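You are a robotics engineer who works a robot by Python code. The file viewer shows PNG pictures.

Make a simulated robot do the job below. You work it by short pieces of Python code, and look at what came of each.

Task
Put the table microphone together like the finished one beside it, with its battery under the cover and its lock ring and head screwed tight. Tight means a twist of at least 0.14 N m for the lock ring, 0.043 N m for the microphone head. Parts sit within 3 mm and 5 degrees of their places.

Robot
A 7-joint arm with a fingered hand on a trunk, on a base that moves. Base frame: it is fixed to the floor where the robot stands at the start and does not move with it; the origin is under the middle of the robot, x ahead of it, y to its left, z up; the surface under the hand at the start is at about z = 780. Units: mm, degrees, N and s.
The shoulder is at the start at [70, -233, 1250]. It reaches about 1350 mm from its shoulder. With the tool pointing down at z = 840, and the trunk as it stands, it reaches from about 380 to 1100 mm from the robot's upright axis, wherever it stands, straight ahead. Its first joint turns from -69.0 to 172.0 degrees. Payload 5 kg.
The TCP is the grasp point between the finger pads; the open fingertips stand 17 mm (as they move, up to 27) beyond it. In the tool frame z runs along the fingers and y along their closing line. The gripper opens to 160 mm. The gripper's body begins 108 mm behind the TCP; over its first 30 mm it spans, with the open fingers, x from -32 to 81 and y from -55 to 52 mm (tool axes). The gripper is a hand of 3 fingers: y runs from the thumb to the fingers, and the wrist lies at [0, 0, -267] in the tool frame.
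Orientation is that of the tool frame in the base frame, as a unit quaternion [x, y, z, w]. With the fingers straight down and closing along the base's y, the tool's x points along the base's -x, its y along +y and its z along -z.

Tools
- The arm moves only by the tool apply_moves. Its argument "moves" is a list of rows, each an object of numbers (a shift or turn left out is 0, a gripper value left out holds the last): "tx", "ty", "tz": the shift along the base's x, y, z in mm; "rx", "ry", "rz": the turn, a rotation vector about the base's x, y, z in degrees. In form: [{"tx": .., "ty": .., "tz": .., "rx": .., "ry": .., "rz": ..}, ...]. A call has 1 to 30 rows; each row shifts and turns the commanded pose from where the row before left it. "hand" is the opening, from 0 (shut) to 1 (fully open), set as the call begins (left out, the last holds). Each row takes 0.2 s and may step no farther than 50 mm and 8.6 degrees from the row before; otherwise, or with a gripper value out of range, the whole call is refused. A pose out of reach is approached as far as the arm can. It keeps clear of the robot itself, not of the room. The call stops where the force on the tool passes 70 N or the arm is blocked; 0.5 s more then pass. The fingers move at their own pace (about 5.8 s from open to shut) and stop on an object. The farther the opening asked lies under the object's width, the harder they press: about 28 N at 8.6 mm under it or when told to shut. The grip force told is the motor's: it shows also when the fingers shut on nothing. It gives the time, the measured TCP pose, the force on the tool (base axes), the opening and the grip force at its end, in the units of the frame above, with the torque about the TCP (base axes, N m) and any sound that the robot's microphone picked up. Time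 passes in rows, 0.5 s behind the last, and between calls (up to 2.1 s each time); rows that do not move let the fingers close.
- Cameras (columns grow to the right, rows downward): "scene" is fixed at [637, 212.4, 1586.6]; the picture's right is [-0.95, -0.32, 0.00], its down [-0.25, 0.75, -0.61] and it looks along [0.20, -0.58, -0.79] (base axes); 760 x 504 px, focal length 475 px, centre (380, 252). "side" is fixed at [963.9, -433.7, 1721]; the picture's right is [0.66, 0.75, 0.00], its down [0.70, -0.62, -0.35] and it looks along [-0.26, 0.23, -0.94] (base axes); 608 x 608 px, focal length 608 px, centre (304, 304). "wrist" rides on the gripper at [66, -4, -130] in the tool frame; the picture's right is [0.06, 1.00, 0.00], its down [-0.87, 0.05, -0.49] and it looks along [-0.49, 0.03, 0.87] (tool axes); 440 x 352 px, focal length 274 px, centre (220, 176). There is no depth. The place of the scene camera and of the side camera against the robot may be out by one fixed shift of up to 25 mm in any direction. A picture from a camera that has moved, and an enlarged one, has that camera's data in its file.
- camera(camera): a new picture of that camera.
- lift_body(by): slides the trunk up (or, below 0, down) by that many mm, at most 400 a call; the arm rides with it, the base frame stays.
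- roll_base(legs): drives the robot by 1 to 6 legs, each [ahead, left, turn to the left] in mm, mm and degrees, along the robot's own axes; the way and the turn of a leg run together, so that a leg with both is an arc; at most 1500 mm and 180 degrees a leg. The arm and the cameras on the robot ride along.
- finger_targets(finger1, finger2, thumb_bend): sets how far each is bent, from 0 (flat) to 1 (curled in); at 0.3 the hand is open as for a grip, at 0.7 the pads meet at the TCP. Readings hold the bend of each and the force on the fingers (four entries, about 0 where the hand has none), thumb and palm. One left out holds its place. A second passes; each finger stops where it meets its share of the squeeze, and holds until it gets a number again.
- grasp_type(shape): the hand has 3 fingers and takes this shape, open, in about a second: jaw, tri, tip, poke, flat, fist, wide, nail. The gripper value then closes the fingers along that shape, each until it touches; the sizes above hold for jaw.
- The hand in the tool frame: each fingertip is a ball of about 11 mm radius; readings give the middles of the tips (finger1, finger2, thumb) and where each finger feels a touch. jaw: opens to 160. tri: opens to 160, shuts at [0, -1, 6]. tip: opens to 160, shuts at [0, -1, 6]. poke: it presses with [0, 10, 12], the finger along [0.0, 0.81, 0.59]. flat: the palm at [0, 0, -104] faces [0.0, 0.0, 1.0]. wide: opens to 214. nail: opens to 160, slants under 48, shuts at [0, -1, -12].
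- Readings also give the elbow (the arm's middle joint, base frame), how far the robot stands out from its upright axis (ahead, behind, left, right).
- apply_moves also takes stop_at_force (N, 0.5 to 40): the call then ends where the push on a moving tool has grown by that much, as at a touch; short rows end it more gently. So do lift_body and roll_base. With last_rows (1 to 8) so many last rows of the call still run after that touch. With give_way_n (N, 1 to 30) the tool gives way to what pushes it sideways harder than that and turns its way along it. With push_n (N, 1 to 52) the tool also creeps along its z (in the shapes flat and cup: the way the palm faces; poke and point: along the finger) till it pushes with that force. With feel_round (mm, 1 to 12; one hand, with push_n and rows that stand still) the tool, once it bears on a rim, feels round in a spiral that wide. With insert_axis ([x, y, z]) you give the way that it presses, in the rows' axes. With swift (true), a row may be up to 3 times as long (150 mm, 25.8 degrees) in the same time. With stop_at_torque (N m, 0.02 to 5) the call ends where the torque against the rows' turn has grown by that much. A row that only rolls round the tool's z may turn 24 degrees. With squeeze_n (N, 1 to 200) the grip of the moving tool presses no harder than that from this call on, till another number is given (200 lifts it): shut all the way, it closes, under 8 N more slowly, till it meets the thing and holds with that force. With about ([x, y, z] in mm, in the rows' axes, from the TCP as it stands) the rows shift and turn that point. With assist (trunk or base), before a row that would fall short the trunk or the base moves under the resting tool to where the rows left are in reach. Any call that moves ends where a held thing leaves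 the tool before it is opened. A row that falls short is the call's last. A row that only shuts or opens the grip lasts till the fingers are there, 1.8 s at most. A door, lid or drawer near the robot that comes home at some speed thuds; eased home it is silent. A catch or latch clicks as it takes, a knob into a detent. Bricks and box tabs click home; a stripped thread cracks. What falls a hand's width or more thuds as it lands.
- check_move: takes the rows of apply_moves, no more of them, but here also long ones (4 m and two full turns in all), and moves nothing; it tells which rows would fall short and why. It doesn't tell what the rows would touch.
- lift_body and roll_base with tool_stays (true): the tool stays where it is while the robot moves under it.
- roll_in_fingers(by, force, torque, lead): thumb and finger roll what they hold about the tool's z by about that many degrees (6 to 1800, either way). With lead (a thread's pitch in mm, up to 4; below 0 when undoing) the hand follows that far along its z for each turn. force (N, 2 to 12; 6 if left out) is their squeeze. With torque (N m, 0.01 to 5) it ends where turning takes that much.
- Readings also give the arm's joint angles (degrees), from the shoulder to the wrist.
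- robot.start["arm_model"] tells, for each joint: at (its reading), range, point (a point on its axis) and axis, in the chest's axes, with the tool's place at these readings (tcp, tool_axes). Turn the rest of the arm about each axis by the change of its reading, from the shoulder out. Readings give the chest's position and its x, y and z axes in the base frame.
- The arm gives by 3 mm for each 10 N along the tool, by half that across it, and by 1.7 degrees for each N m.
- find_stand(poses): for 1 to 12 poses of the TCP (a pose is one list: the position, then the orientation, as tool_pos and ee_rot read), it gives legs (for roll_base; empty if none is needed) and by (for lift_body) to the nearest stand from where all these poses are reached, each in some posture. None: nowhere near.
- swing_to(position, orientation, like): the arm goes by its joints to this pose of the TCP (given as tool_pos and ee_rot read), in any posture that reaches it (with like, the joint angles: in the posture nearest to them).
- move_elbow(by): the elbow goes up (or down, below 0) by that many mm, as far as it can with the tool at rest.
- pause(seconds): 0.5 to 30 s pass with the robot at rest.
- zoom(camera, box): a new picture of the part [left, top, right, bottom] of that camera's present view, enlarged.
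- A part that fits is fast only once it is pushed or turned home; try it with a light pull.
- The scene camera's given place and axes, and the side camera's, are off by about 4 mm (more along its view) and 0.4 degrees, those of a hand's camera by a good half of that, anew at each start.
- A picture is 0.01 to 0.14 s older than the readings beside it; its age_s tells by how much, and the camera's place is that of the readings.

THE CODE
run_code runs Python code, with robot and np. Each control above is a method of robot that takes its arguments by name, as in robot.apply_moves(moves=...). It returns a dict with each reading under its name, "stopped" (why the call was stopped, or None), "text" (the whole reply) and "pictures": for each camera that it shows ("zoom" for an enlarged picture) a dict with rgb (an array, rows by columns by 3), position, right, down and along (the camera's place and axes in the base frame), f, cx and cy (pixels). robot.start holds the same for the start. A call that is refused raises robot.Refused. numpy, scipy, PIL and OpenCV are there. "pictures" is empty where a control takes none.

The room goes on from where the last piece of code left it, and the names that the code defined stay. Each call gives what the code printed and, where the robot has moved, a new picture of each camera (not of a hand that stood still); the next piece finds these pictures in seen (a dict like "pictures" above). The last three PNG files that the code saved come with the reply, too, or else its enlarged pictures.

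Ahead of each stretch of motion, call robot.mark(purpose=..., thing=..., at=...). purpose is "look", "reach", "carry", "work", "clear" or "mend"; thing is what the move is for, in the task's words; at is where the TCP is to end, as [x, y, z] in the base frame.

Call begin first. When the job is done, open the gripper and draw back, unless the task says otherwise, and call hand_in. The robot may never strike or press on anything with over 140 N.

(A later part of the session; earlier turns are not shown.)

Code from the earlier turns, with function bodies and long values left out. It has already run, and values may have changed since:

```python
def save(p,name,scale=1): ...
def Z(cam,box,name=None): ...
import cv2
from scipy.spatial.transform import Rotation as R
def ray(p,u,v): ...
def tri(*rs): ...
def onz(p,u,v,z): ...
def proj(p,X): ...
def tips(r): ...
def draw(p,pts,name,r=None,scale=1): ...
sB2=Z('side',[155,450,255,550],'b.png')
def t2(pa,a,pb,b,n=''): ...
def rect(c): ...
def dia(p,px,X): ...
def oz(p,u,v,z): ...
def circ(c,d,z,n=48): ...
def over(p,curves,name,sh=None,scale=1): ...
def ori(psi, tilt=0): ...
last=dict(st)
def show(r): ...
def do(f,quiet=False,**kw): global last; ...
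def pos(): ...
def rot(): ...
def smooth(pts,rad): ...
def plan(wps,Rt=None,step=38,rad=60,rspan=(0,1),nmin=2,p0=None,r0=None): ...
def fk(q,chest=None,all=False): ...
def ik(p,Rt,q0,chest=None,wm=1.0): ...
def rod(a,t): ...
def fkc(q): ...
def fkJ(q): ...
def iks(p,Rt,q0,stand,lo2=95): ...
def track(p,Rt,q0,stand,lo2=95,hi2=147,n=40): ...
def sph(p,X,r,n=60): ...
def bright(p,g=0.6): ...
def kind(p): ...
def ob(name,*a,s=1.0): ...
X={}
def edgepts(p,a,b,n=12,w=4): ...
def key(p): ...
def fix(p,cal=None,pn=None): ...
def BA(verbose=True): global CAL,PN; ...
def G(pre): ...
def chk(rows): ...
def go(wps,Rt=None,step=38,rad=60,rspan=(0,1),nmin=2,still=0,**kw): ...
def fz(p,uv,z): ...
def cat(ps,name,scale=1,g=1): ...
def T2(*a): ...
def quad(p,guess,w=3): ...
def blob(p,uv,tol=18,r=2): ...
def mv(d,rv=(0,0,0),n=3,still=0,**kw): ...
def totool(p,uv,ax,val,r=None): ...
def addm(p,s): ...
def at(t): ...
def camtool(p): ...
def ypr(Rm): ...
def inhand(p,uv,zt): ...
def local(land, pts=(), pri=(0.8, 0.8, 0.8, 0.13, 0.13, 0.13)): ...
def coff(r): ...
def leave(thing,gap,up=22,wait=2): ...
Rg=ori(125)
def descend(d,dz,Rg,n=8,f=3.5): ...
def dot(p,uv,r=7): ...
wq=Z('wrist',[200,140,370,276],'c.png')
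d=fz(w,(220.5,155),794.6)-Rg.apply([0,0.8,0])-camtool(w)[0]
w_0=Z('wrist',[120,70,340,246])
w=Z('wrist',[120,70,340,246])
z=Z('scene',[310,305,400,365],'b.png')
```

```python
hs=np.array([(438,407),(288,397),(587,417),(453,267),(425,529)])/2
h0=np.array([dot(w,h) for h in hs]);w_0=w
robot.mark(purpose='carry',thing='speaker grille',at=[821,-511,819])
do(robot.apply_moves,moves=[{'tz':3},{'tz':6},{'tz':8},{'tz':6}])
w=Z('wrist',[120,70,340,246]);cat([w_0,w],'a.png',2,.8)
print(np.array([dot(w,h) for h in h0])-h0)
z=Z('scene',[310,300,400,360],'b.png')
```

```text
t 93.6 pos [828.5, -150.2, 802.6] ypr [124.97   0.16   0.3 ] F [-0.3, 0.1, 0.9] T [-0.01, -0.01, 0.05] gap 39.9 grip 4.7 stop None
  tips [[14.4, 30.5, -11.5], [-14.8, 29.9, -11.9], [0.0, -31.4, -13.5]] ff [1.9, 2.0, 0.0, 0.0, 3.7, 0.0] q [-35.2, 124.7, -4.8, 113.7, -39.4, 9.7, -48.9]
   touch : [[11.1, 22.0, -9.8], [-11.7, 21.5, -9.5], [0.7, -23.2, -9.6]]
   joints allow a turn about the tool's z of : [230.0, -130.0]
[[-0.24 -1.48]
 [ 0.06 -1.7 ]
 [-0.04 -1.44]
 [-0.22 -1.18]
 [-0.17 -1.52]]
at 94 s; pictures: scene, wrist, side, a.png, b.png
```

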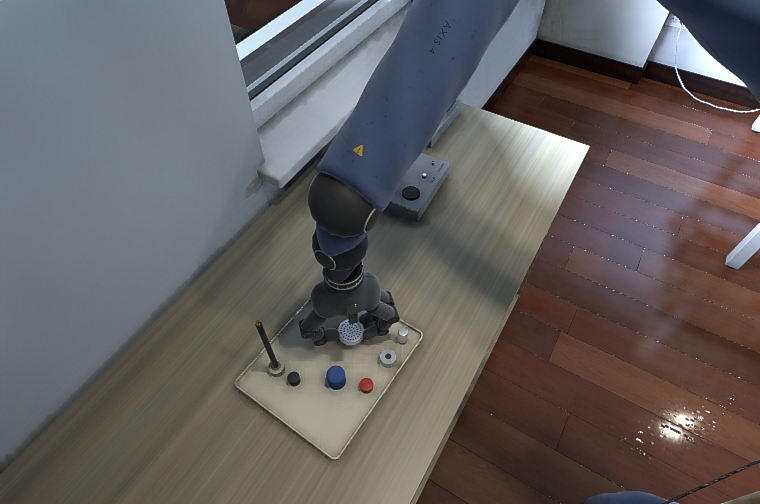

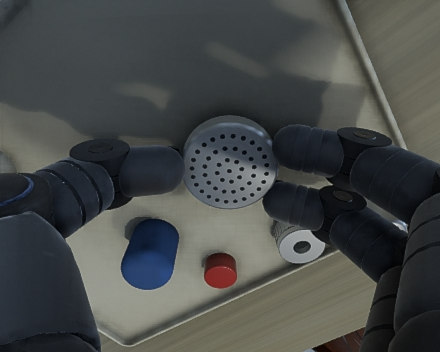

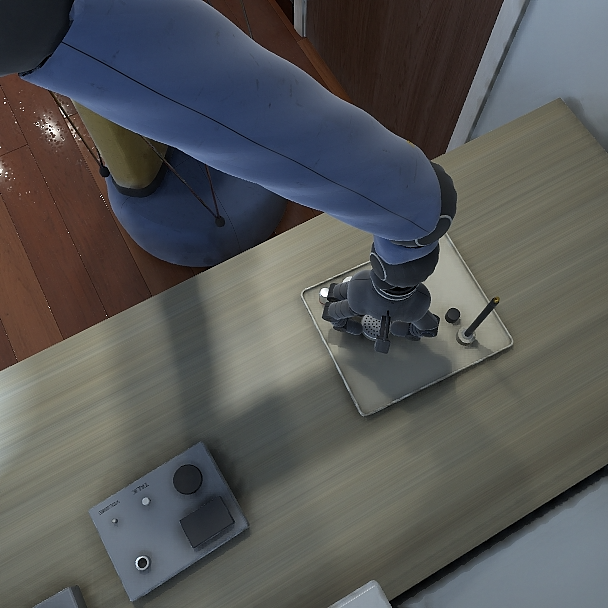

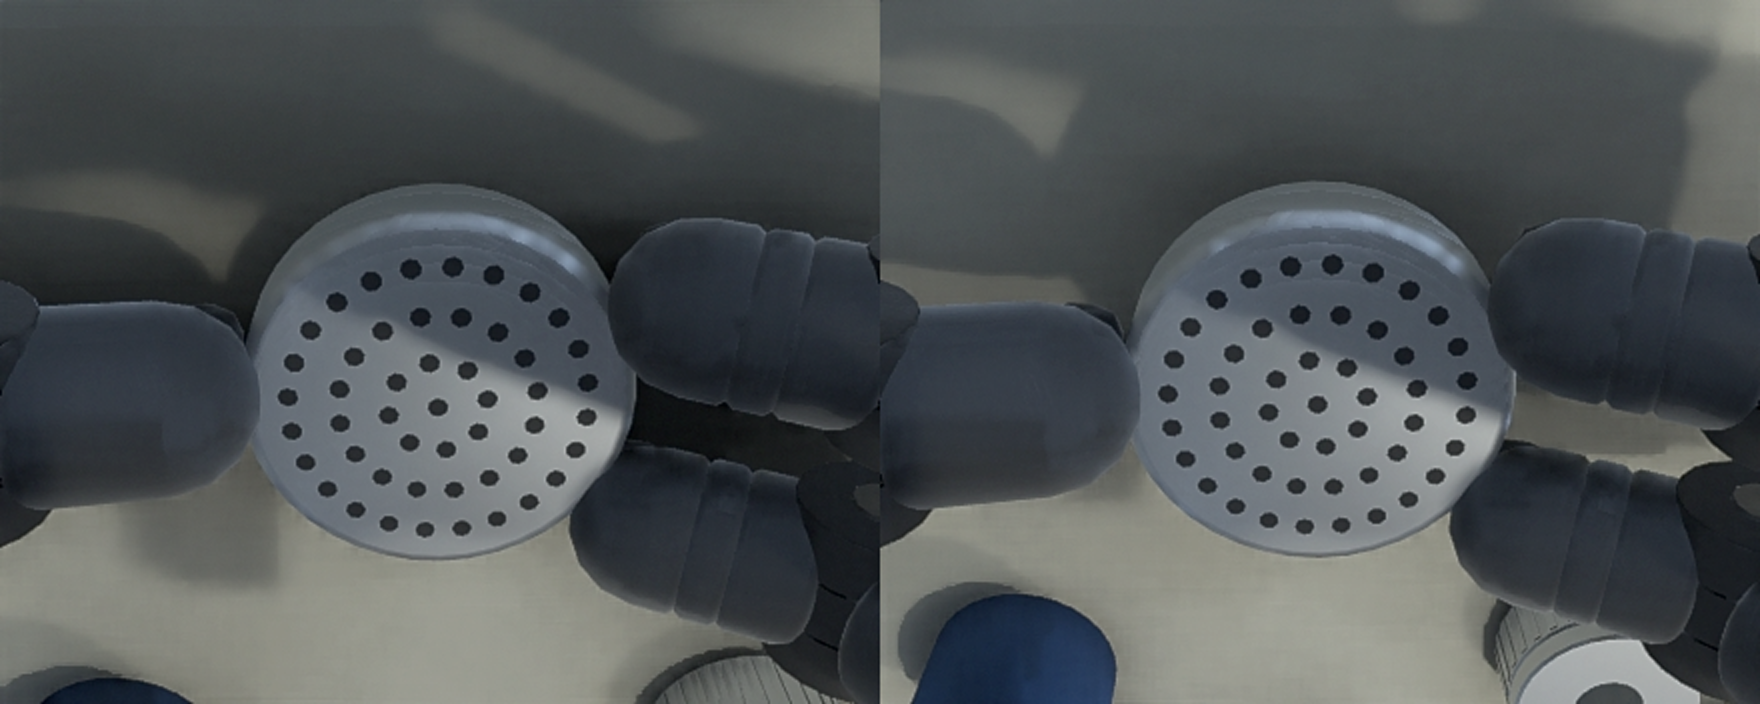

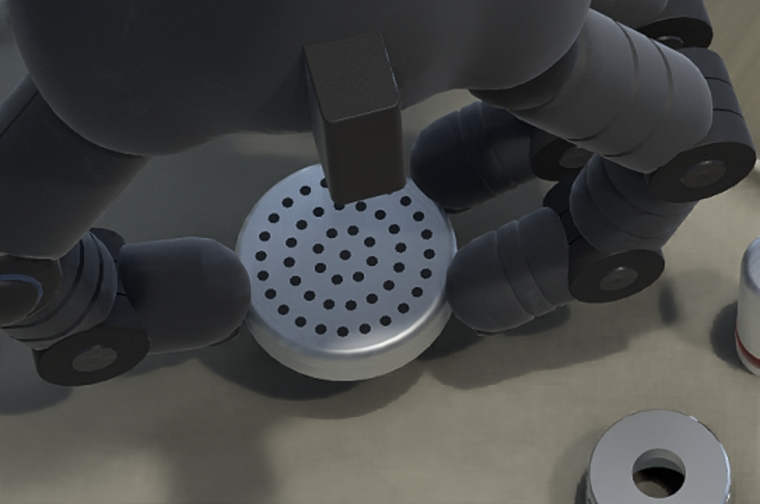

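```python
h1_=np.array([dot(w,h) for h in h0])
Rg=ori(138)
go([[834,-175,806],[825,-405,806]],ori(134),step=36,rspan=(.2,1))
w=Z('wrist',[120,70,340,246]);print(np.array([dot(w,h) for h in h1_])-h1_)
```

```text
t 96.1 pos [824.2, -405.7, 808.9] ypr [134.2    0.04   0.11] F [-0.1, -0.2, 0.0] T [-0.05, 0.0, 0.0] gap 39.9 grip 4.3 stop None
  tips [[14.4, 30.5, -11.5], [-14.8, 29.9, -11.9], [0.0, -31.4, -13.5]] ff [2.0, 2.0, 0.0, 0.0, 3.7, 0.0] q [-12.1, 122.5, -42.4, 107.9, -29.2, 15.9, -78.7]
   touch : [[11.2, 22.4, -10.4], [-11.7, 21.5, -9.7], [1.0, -22.1, -9.4]]
   joints allow a turn about the tool's z of : [260.0, -110.0]
[[ 0.04  0.01]
 [-0.03 -0.01]
 [-0.43  0.59]
 [-0.03 -0.02]
 [-0.08  0.08]]
at 96 s; pictures: scene, wrist, side, 190_zoom.png
```

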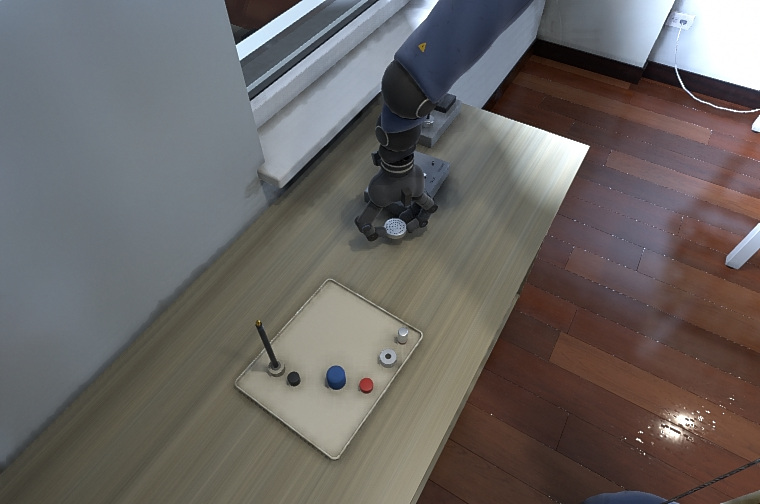

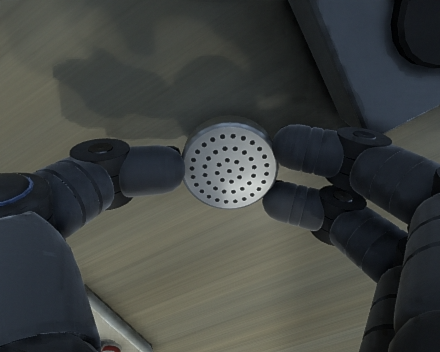

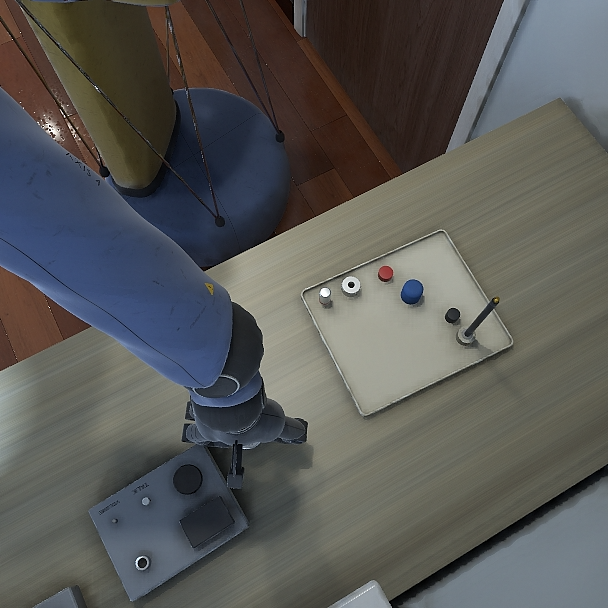

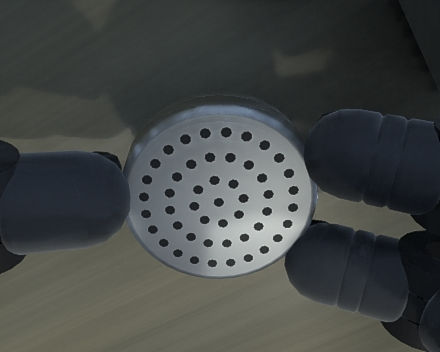

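```python
gh=inhand(w,h1_[0],-11);print(gh)
t=X['spk']-Rg.apply(gh);t[2]=833
go([[825,-404,846],[t[0],t[1]+2,846],t],Rg,step=22,rad=22)
w=Z('wrist',[120,70,340,246]);print(np.array([dot(w,h) for h in h1_])-h1_);addm(w,last)
z=Z('scene',[360,150,455,213]);save(bright(z,.7),'b.png',2)
print(t,camtool(w)[0])
over(fix(sB2),[circ(X['spk'],41,823.2),circ(X['spk'],41,819.3)],'c.png',sh=np.zeros(3),scale=2)
```

```text
[ -0.36   1.47 -11.  ]
t 98.4 pos [822.1, -510.6, 833.9] ypr [137.7   -0.12  -0.32] F [0.6, -0.8, -1.1] T [0.03, 0.02, 0.02] gap 39.9 grip 5.0 stop None
  tips [[14.4, 30.5, -11.5], [-14.8, 29.9, -11.9], [0.0, -31.4, -13.5]] ff [1.9, 1.9, 0.0, 0.0, 3.7, 0.0] q [-6.7, 124.3, -55.0, 102.5, -23.4, 22.5, -89.3]
   touch : [[11.0, 22.0, -9.8], [-11.9, 21.5, -9.8], [0.9, -21.5, -9.6]]
   joints allow a turn about the tool's z of : [280.0, -110.0]
[[ 0.05  0.01]
 [ 0.04 -0.05]
 [-0.46  0.58]
 [ 0.01 -0.  ]
 [ 0.02 -0.06]]
[ 820.98 -511.2   833.  ] [ 821.62 -511.29  832.39]
at 98 s; pictures: scene, wrist, side, b.png, c.png
```

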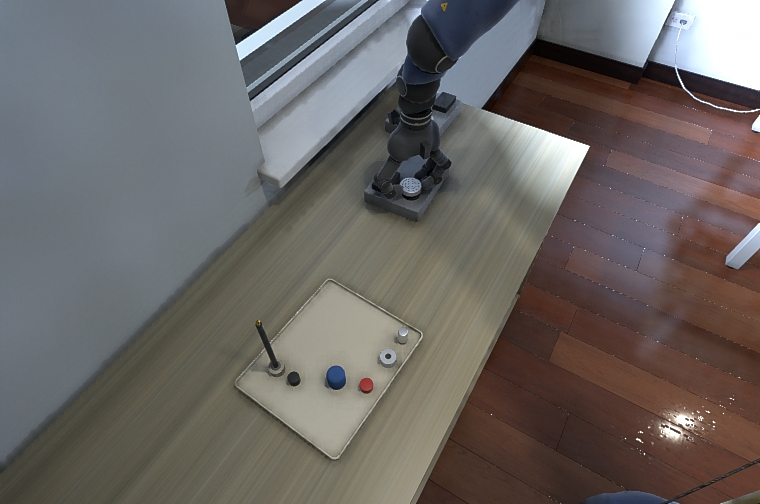

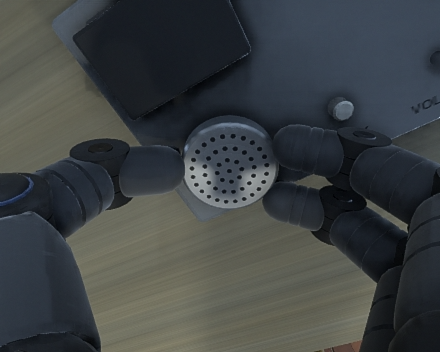

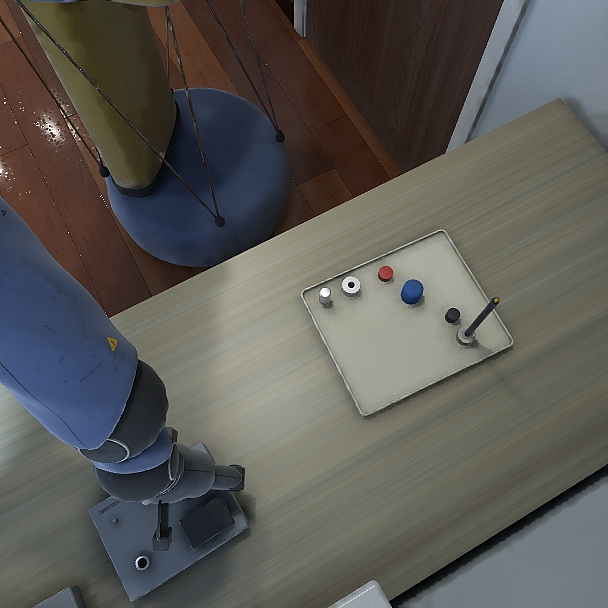

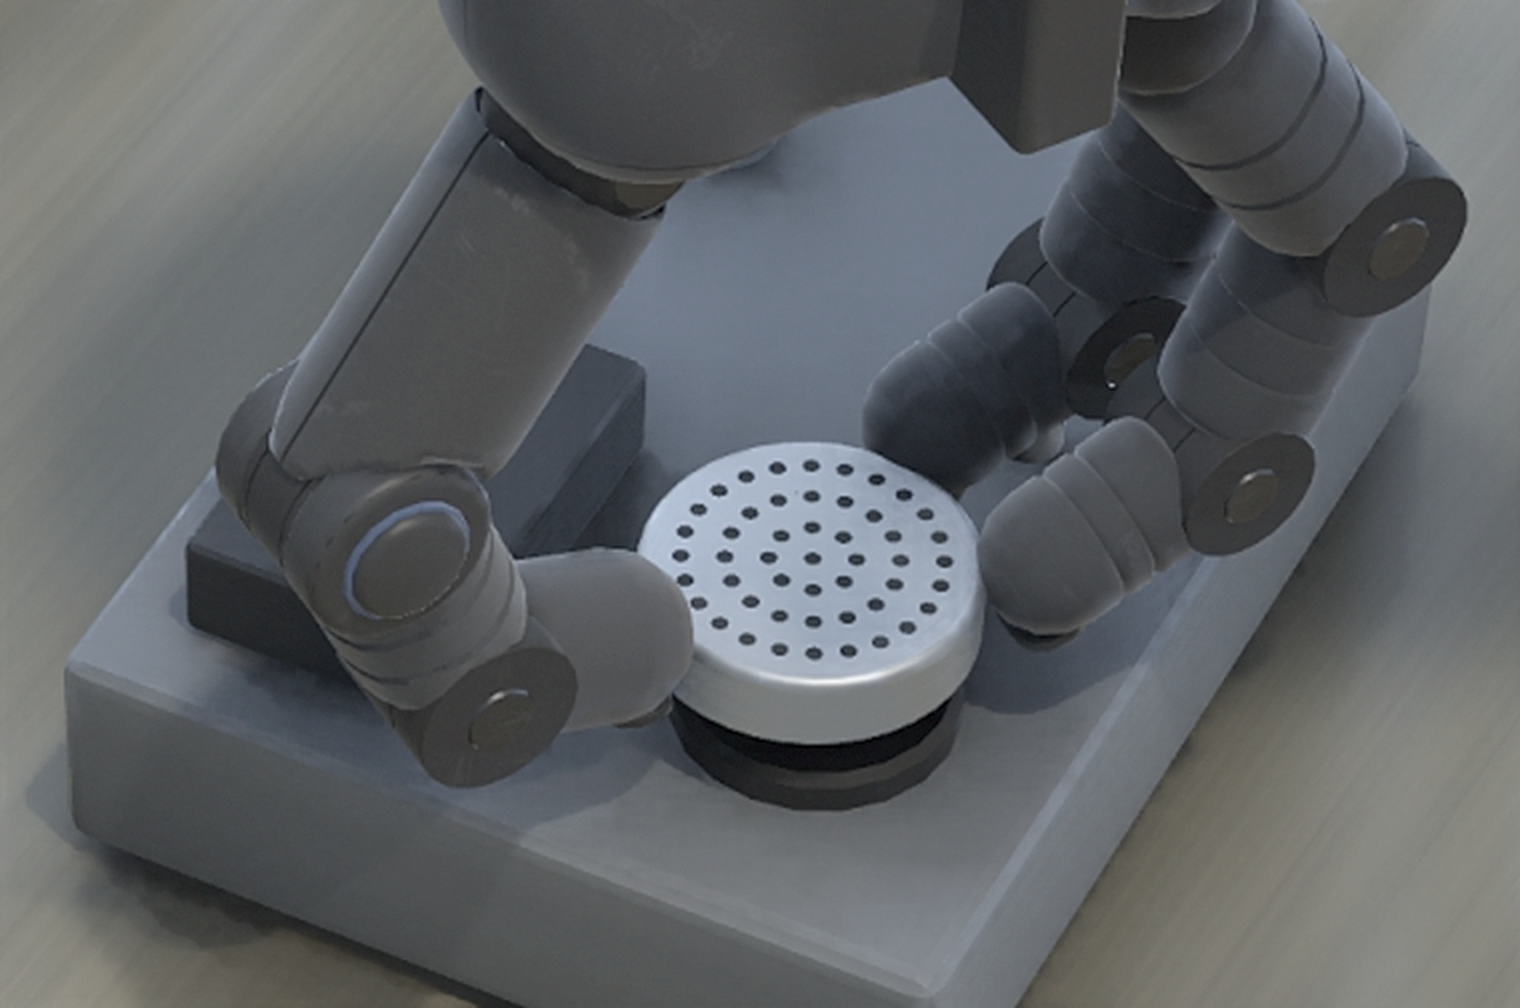

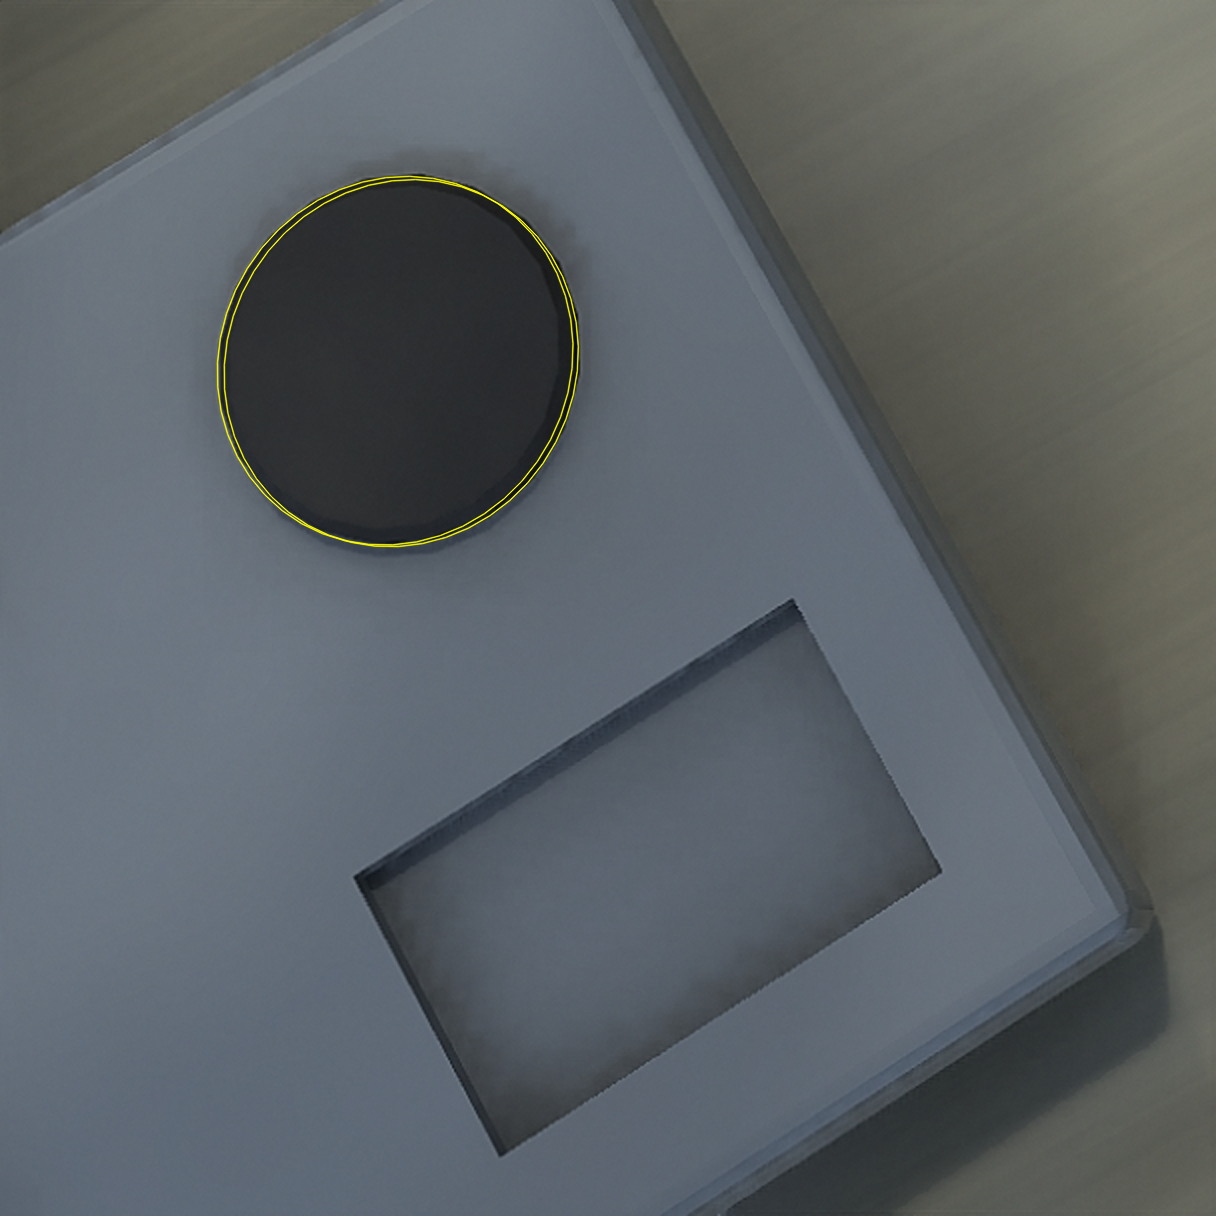

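```python
wd=Z('wrist',[295,72,385,144],'c.png');u0=proj(fix(wd),X['talk']);tb=blob(wd,u0,12);print(u0,tb)
gs=dot(z,(406,279),4);gw=dot(w,h1_[0])
Gw=local([(wd,tb[0],X['talk'])],[[(w,gw),(z,gs)]]);print(Gw,'need',X['spk']-Gw[0])
```

```text
[240.   181.98] (array([239.68, 192.35]), (79.32926177978516, 82.02710723876953))
pn [-0.07 -0.8  -0.19  0.05  0.   -0.02] res [ 0.02 -0.22 -0.07 -0.03  0.08 -0.02]
[[ 821.92 -513.41  844.97]] need [ -2.19   1.36 -21.28]
at 98 s; pictures: c.png
```

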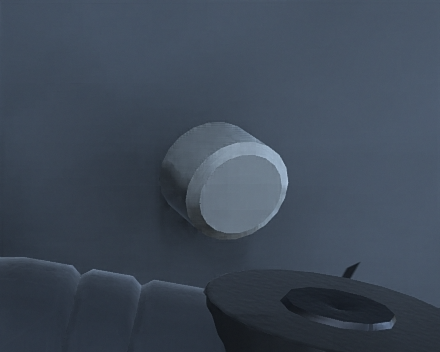

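```python
ob('talk',wd,tb[0],s=2);ob('g1',w,gw,z,gs)
do(robot.apply_moves,moves=[dict(tx=-1.1,ty=.7,tz=-1.5)]*2+[dict(tz=-1.5)]*12,stop_at_force=8)
w=Z('wrist',[120,70,340,246]);print(np.array([dot(w,h) for h in h1_])-h1_)
z=Z('scene',[360,150,455,213]);save(bright(z,.7),'b.png',2)
```

```text
t 101.6 pos [820.1, -508.6, 817.1] ypr [137.7   -0.12  -0.32] F [1.1, -1.2, 1.5] T [0.04, 0.01, -0.02] gap 40.3 grip 4.7 stop stopped in row 14: the force on the tool changed by as much as was asked; the commanded pose now lies on the row's line, as far along as the tool got
  tips [[14.4, 30.5, -11.5], [-14.8, 29.9, -11.9], [0.3, -32.4, -13.1]] ff [2.3, 2.0, 0.0, 0.0, 4.4, 0.0] q [-7.9, 123.4, -54.7, 102.5, -22.7, 21.4, -89.0]
   touch : [[11.1, 22.4, -9.7], [-11.7, 22.0, -10.6], [1.6, -22.1, -9.9]]
   joints allow a turn about the tool's z of : [280.0, -110.0]
   heard : snap
   stopped in row 14 : the force on the tool changed by as much as was asked; the commanded pose now lies on the row's line, as far along as the tool got
[[-0.59 -1.27]
 [-0.93 -1.11]
 [-0.73 -1.14]
 [-1.12 -1.98]
 [-0.19 -0.96]]
at 102 s; pictures: scene, wrist, side, b.png
```

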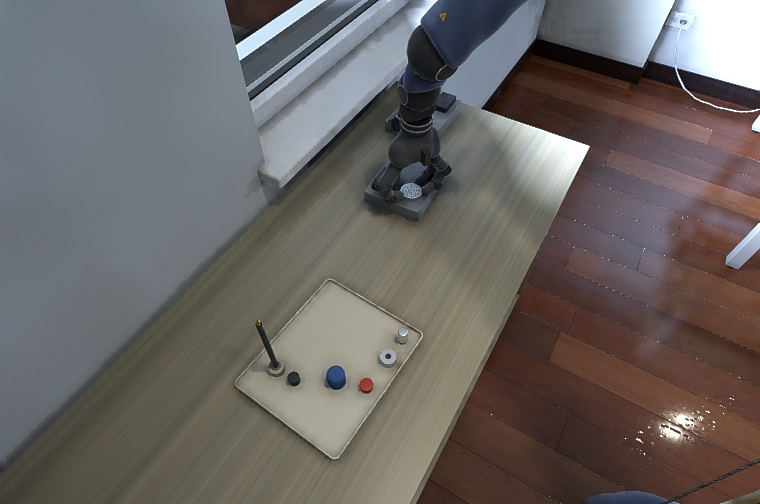

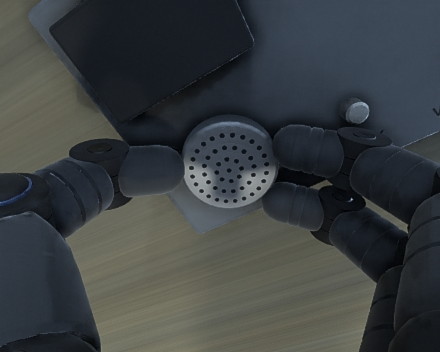

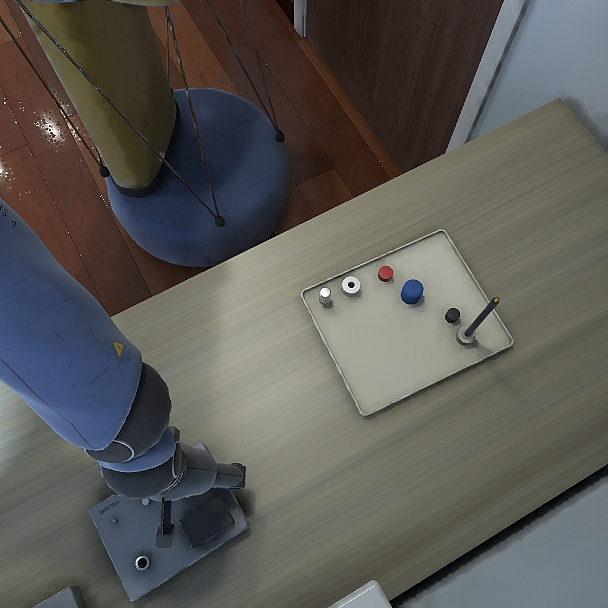

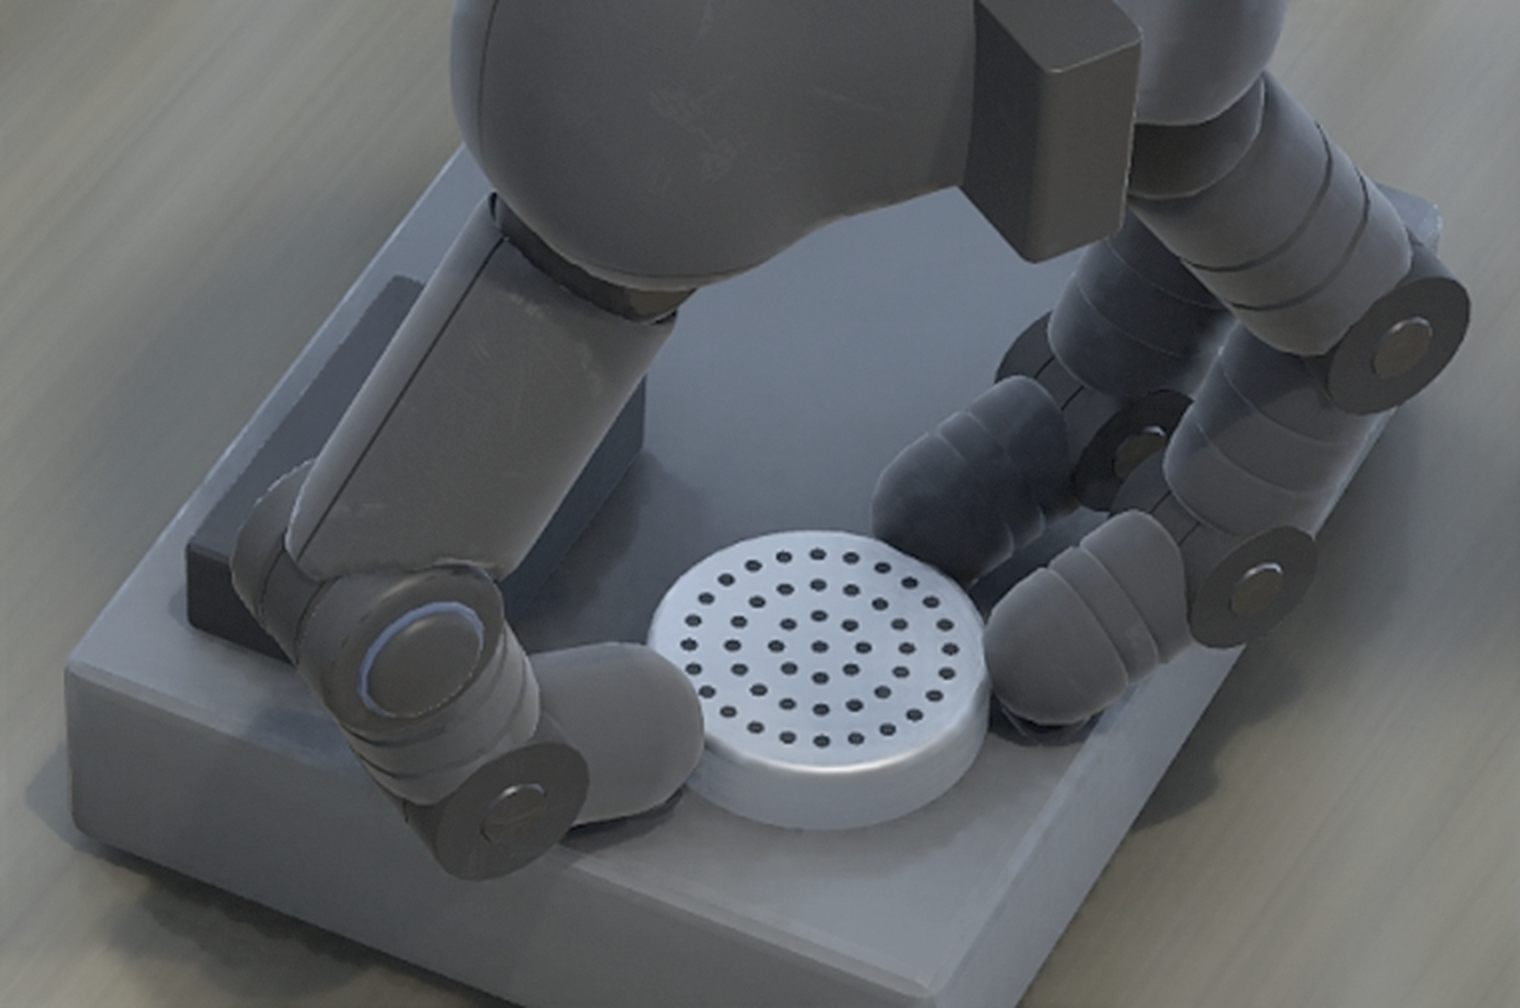

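```python
def pull(thing,d=1.8):
    robot.mark(purpose='work',thing=thing,at=list(pos()+[0,0,d]))
    return do(robot.apply_moves,moves=[dict(tz=d/3)]*3+[dict(tz=0)]*2)
g0=dot(z,(409.5,323.5),4)
r=pull('speaker grille',1.6)
z=Z('scene',[360,150,455,213]);g1=dot(z,g0,4);print('grille moved px',g1-g0)
assert np.abs(g1-g0).max()<1.5
leave('speaker grille',48,up=26)
Rg=ori(208);g=X['red']-Rg.apply([0,1.2,0]);g[2]=783
robot.mark(purpose='reach',thing='talk key',at=list(g))
go([[818,-500,862],[g[0],g[1]-3,862],[g[0],g[1],826]],Rg,step=40,rad=36,rspan=(0,.85),hand=28/160)
w=Z('wrist',[130,60,330,220]);save(bright(w,.8),'a.png',2);addm(w,last)
print(proj(fix(w),X['red'])*2,camtool(w)[0],g)
```

```text
t 102.7 pos [819.9, -508.5, 817.4] ypr [137.7   -0.12  -0.32] F [2.3, -0.9, 0.2] T [0.01, -0.01, -0.01] gap 40.0 grip 5.3 stop None
  tips [[14.4, 30.5, -11.5], [-14.8, 29.9, -11.9], [0.3, -32.4, -13.1]] ff [2.1, 1.5, 0.0, 0.0, 4.2, 0.1] q [-7.8, 123.5, -54.8, 102.6, -22.7, 21.4, -89.0]
   mean force : [2.24, -0.42, 0.75]
   touch : [[10.9, 23.5, -10.4], [-10.6, 22.2, -10.4], [0.9, -22.1, -9.8]]
   joints allow a turn about the tool's z of : [280.0, -110.0]
grille moved px [0.01 0.03]
t 108.3 pos [768.3, -71.2, 825.9] ypr [-151.65   -0.31   -0.2 ] F [0.4, -0.1, 0.7] T [-0.01, 0.01, -0.01] gap 28.4 grip 0.0 stop None
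  tips [[15.1, 24.1, -12.5], [-15.4, 24.2, -11.9], [0.6, -26.2, -12.7]] ff [0.0, 0.1, 0.0, 0.0, 0.0, 0.1] q [-37.4, 133.3, -1.5, 121.4, -34.7, 8.2, -120.2]
   joints allow a turn about the tool's z of : [300.0, -50.0]
[435.42 356.9 ] [769.28 -69.74 825.54] [768.56 -71.4  783.  ]
at 108 s; pictures: scene, wrist, side, a.png
```

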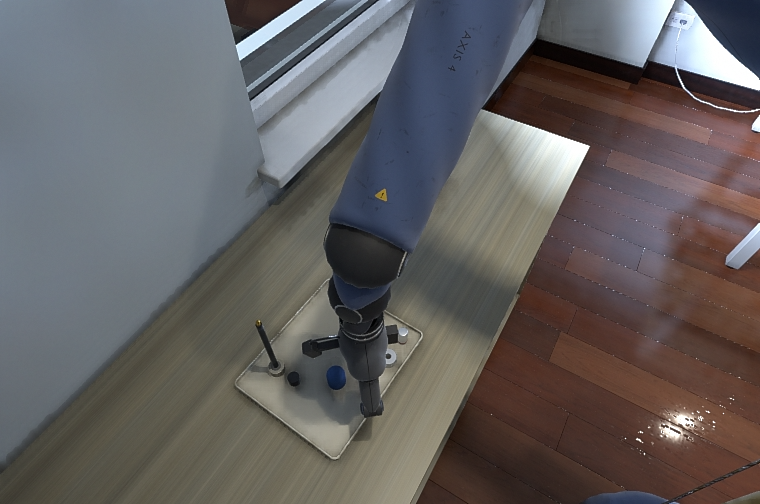

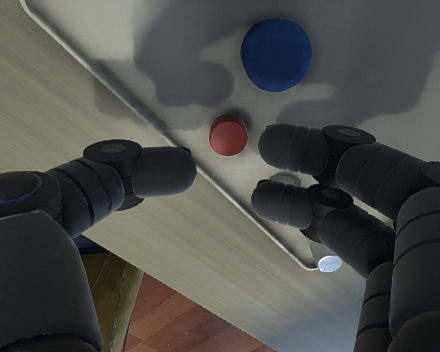

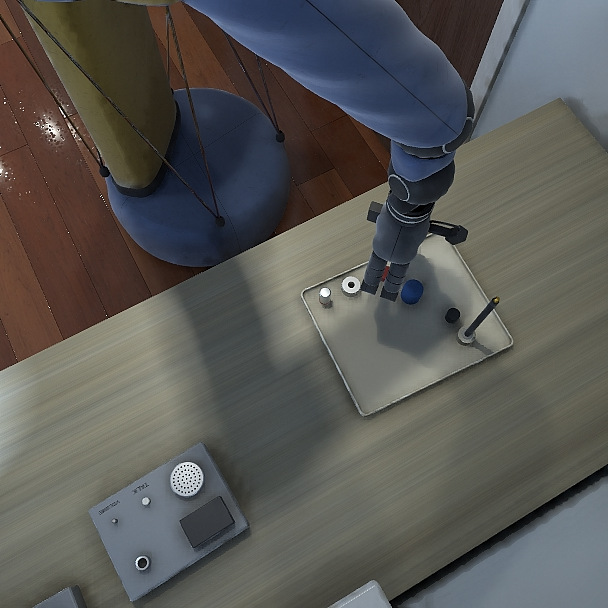

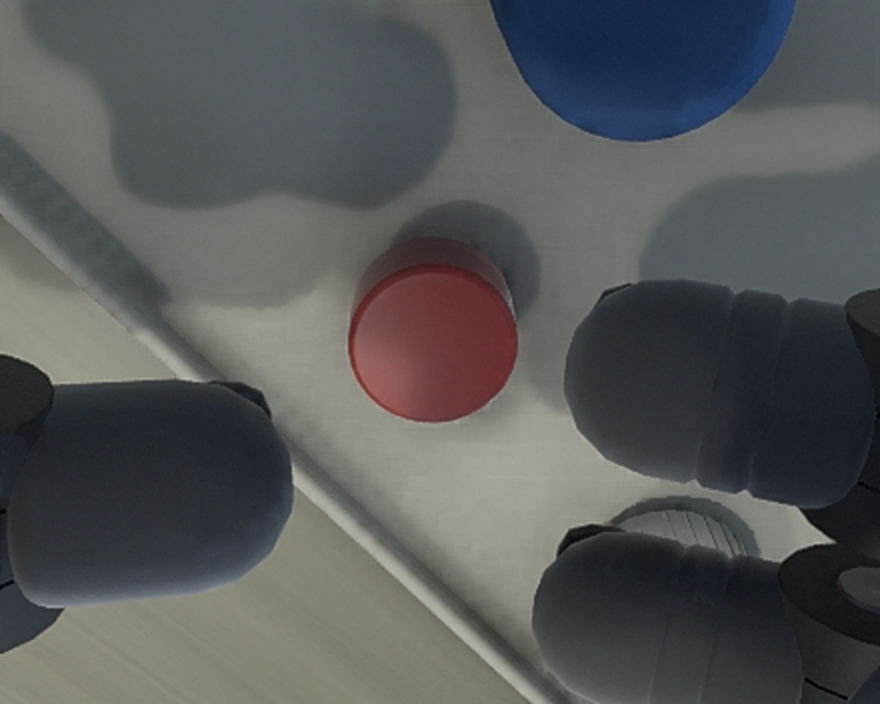

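```python
ob('red',w,(216.5,171.5),s=1.5)
wfo=Z('wrist',[220,10,330,98],'c.png');print(proj(fix(wfo),X['foam']))
d=fz(w,(216.5,171.5),795.3)-Rg.apply([0,1.2,0])-camtool(w)[0];print(d)
Rn=Rg*R.from_euler('x',-1.2,degrees=True);print('thumb height change',Rn.apply([0,-25,-13])[2]-Rg.apply([0,-25,-13])[2])
descend(d,-37,Rn,n=10)
w_0=Z('wrist',[120,70,340,246]);save(bright(w_0,.8),'a.png',2)
```

```text
[236.01 216.32]
[  0.85  -0.23 -30.24]
thumb height change -0.5264116119109321
t 111.4 pos [770.1, -71.3, 787.8] ypr [-152.23    0.06    1.19] F [0.2, 0.4, 2.1] T [0.05, 0.02, -0.01] gap 27.9 grip 0.1 stop stopped in row 12: the force on the tool changed by as much as was asked; the commanded pose now lies on the row's line, as far along as the tool got
  tips [[15.1, 24.1, -12.5], [-15.4, 24.2, -11.9], [0.6, -26.2, -12.7]] ff [0.1, 0.1, 0.1, 0.1, 1.6, 0.1] q [-42.9, 133.4, 0.2, 120.3, -33.5, 4.3, -119.2]
   touch : [None, None, [-2.9, -39.4, -6.0]]
   joints allow a turn about the tool's z of : [300.0, -50.0]
   stopped in row 12 : the force on the tool changed by as much as was asked; the commanded pose now lies on the row's line, as far along as the tool got
at 111 s; pictures: scene, wrist, side, c.png, a.png
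```

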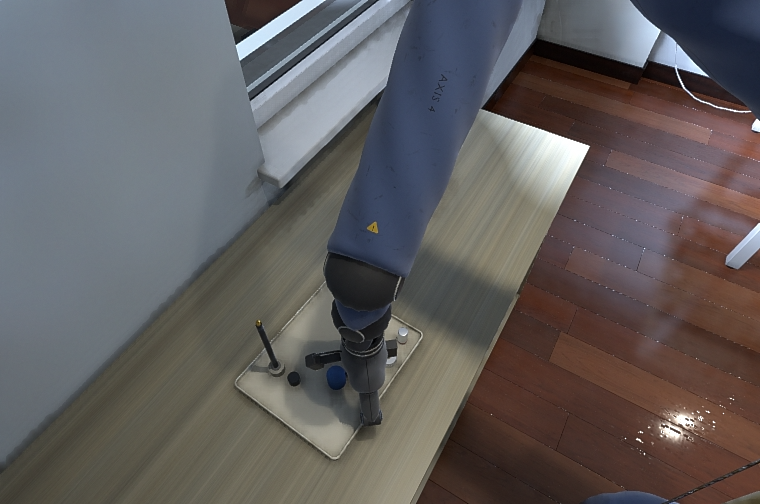

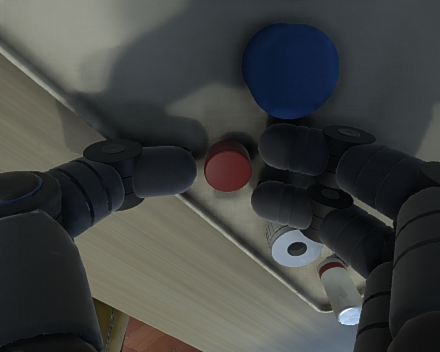

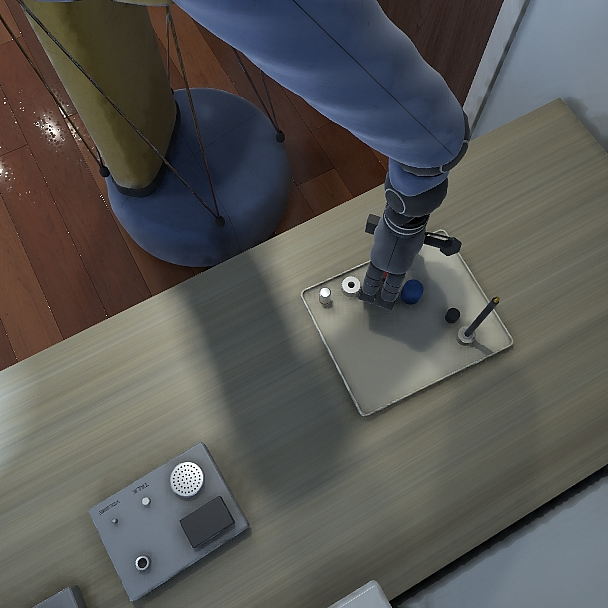

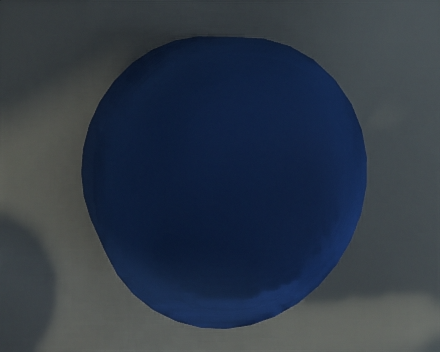

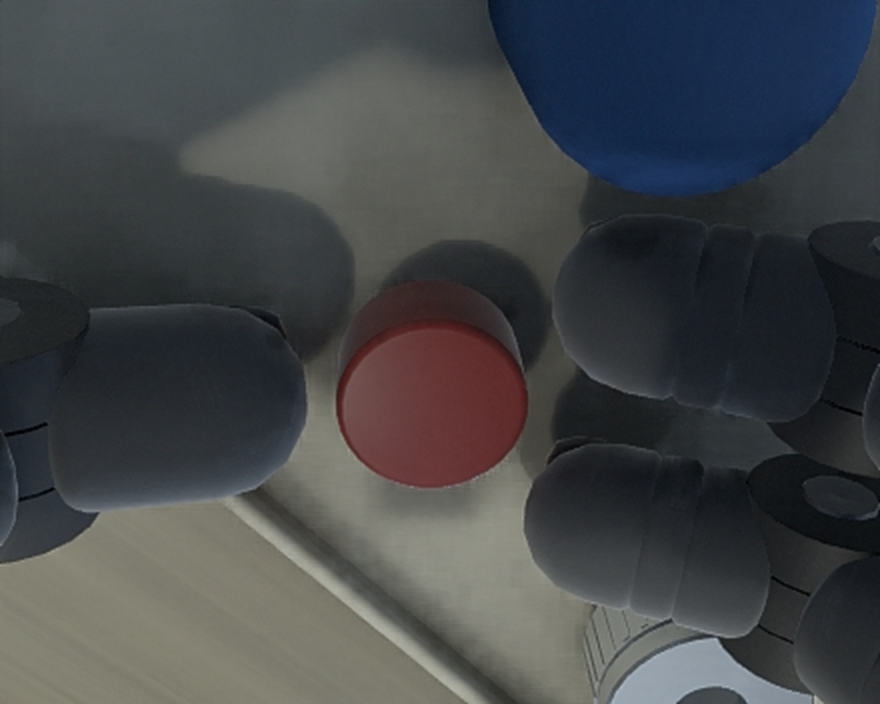

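```python
do(robot.apply_moves,moves=[{'tz':0}]*4,hand=0,squeeze_n=5,push_n=1.5)
w_0=Z('wrist',[175,124,285,212])
robot.mark(purpose='carry',thing='talk key',at=[807,-571,823])
do(robot.apply_moves,moves=[{'tz':3},{'tz':6},{'tz':6}])
w=Z('wrist',[175,124,285,212]);cat([w_0,w],'a.png',2,.7)
```

```text
t 114.1 pos [770.1, -71.6, 787.0] ypr [-152.23    0.17    1.22] F [0.3, 0.9, 1.9] T [-0.01, 0.04, -0.02] gap 12.5 grip 4.8 stop None
  tips [[15.2, 14.0, -12.5], [-14.8, 17.2, -12.4], [-0.1, -19.4, -14.4]] ff [0.8, 2.1, 0.1, 0.0, 3.5, 0.1] q [-43.0, 133.5, 0.2, 120.3, -33.5, 4.2, -119.2]
   mean force : [-0.12, 0.36, 1.72]
   touch : [[8.0, 7.9, -8.9], [-9.5, 10.0, -5.9], [-1.0, -11.7, -8.8]]
   joints allow a turn about the tool's z of : [300.0, -50.0]
t 115.2 pos [770.1, -70.9, 801.1] ypr [-152.23    0.17    1.22] F [0.7, 0.6, 0.7] T [-0.01, 0.0, -0.04] gap 11.1 grip 4.6 stop None
  tips [[15.2, 13.4, -12.4], [-15.2, 17.0, -11.0], [0.1, -18.6, -12.4]] ff [1.1, 2.9, 0.1, 0.1, 3.6, 0.0] q [-41.2, 133.7, -0.2, 120.8, -34.2, 5.1, -119.1]
   touch : [[7.8, 7.8, -7.8], [-9.6, 10.4, -3.6], [-0.6, -9.4, -8.5]]
   joints allow a turn about the tool's z of : [300.0, -50.0]
at 115 s; pictures: scene, wrist, side, a.png
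```

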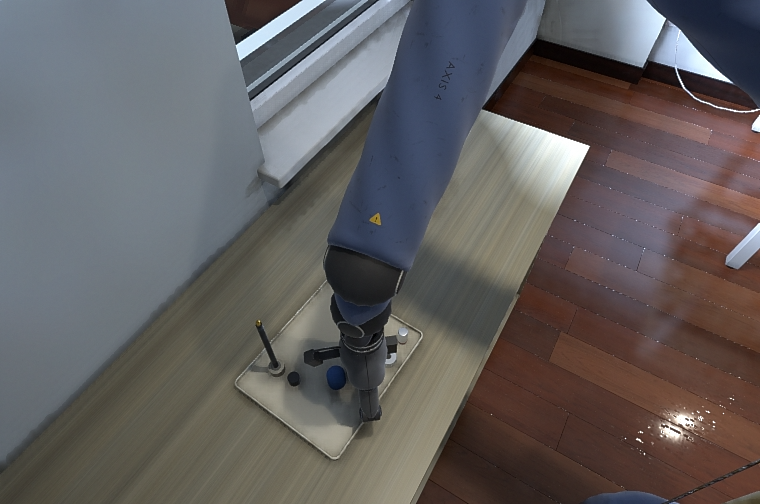

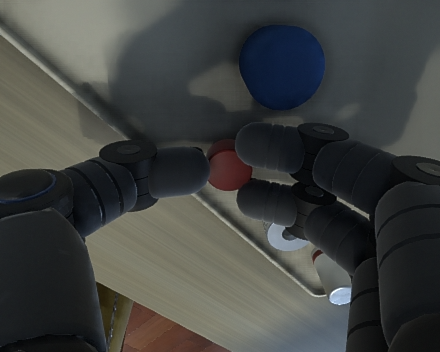

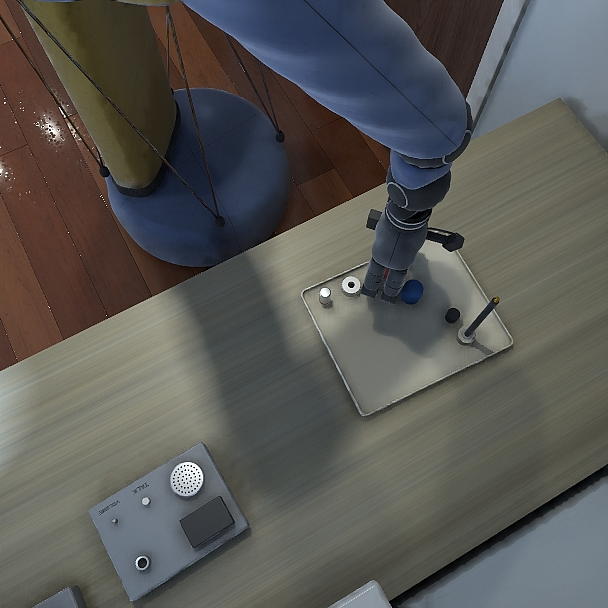

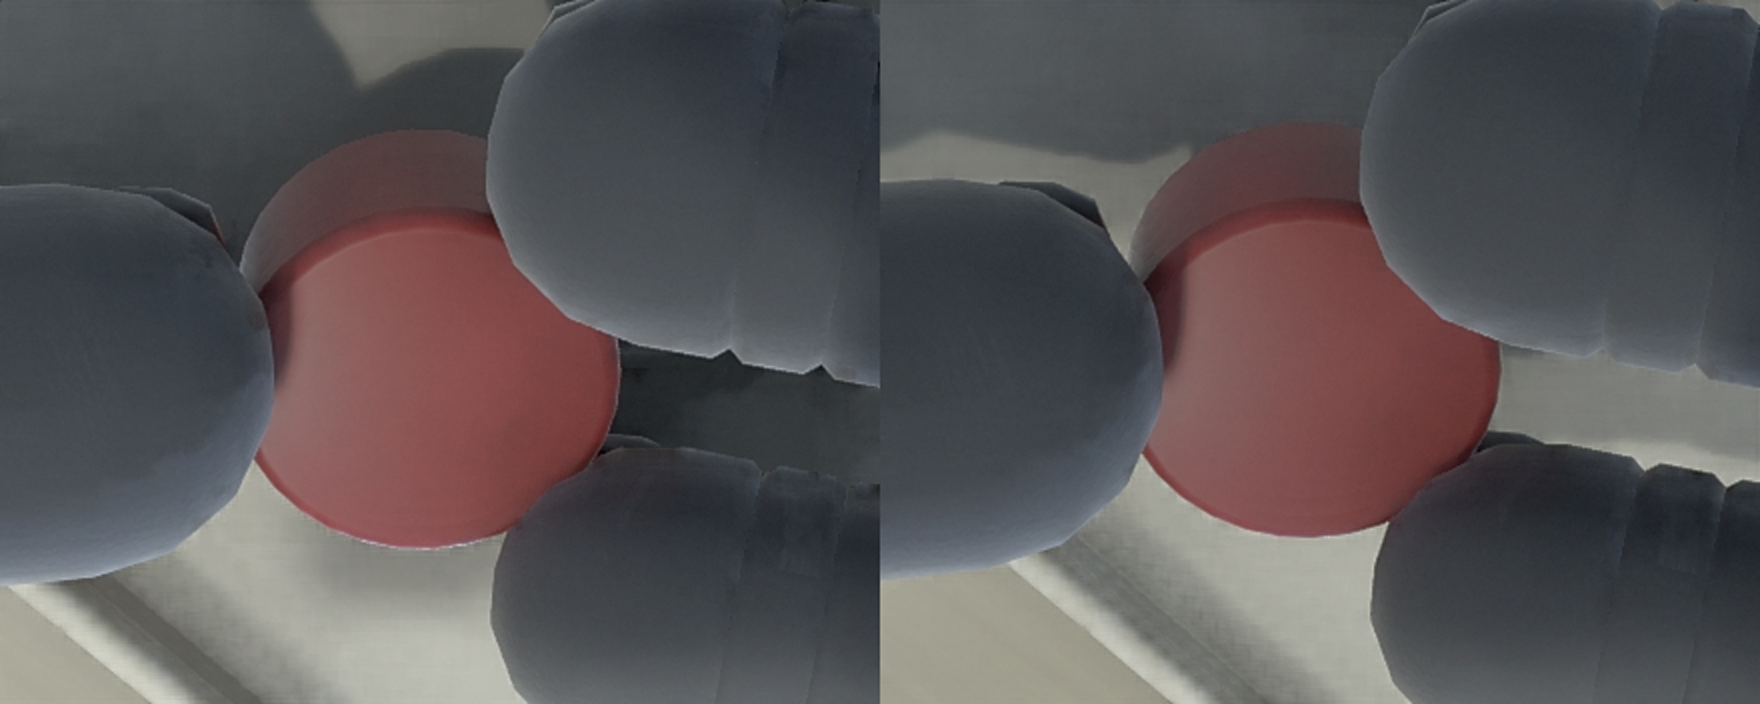

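```python
def redc(p):
    a=p['rgb'].astype(float);m=(a[...,0]>1.35*a[...,1])&(a[...,0]>1.35*a[...,2]);m=cv2.morphologyEx(m.astype('uint8'),cv2.MORPH_OPEN,np.ones((5,5)));yy,xx=np.nonzero(m);return xx.mean(),yy.mean(),len(xx),xx.max(),yy.min(),yy.max()
w_0=w
go([pos()+np.array([.469,-.883,0])*135+[0,0,5]],step=26)
w=Z('wrist',[175,124,285,212]);cat([w_0,w],'a.png',2,.7);print(redc(w_0),redc(w))
```

```text
t 117.1 pos [834.4, -190.2, 806.2] ypr [-152.23    0.2     1.11] F [1.1, 0.2, -0.9] T [-0.04, 0.0, 0.03] gap 11.0 grip 4.3 stop None
  tips [[15.2, 13.4, -12.4], [-15.2, 17.0, -11.0], [0.3, -19.7, -13.1]] ff [1.0, 3.1, 0.0, 0.0, 3.7, 0.0] q [-32.6, 127.7, -13.0, 113.5, -33.5, 10.4, -133.2]
   touch : [[7.5, 7.9, -8.1], [-8.9, 9.8, -3.9], [0.1, -10.5, -8.1]]
   joints allow a turn about the tool's z of : [310.0, -50.0]
(np.float64(210.33206197854588), np.float64(174.71891140246325), 25170, np.int64(309), np.int64(63), np.int64(267)) (np.float64(210.04542269967305), np.float64(172.29234781254866), 25692, np.int64(309), np.int64(60), np.int64(267))
at 117 s; pictures: scene, wrist, side, a.png
```

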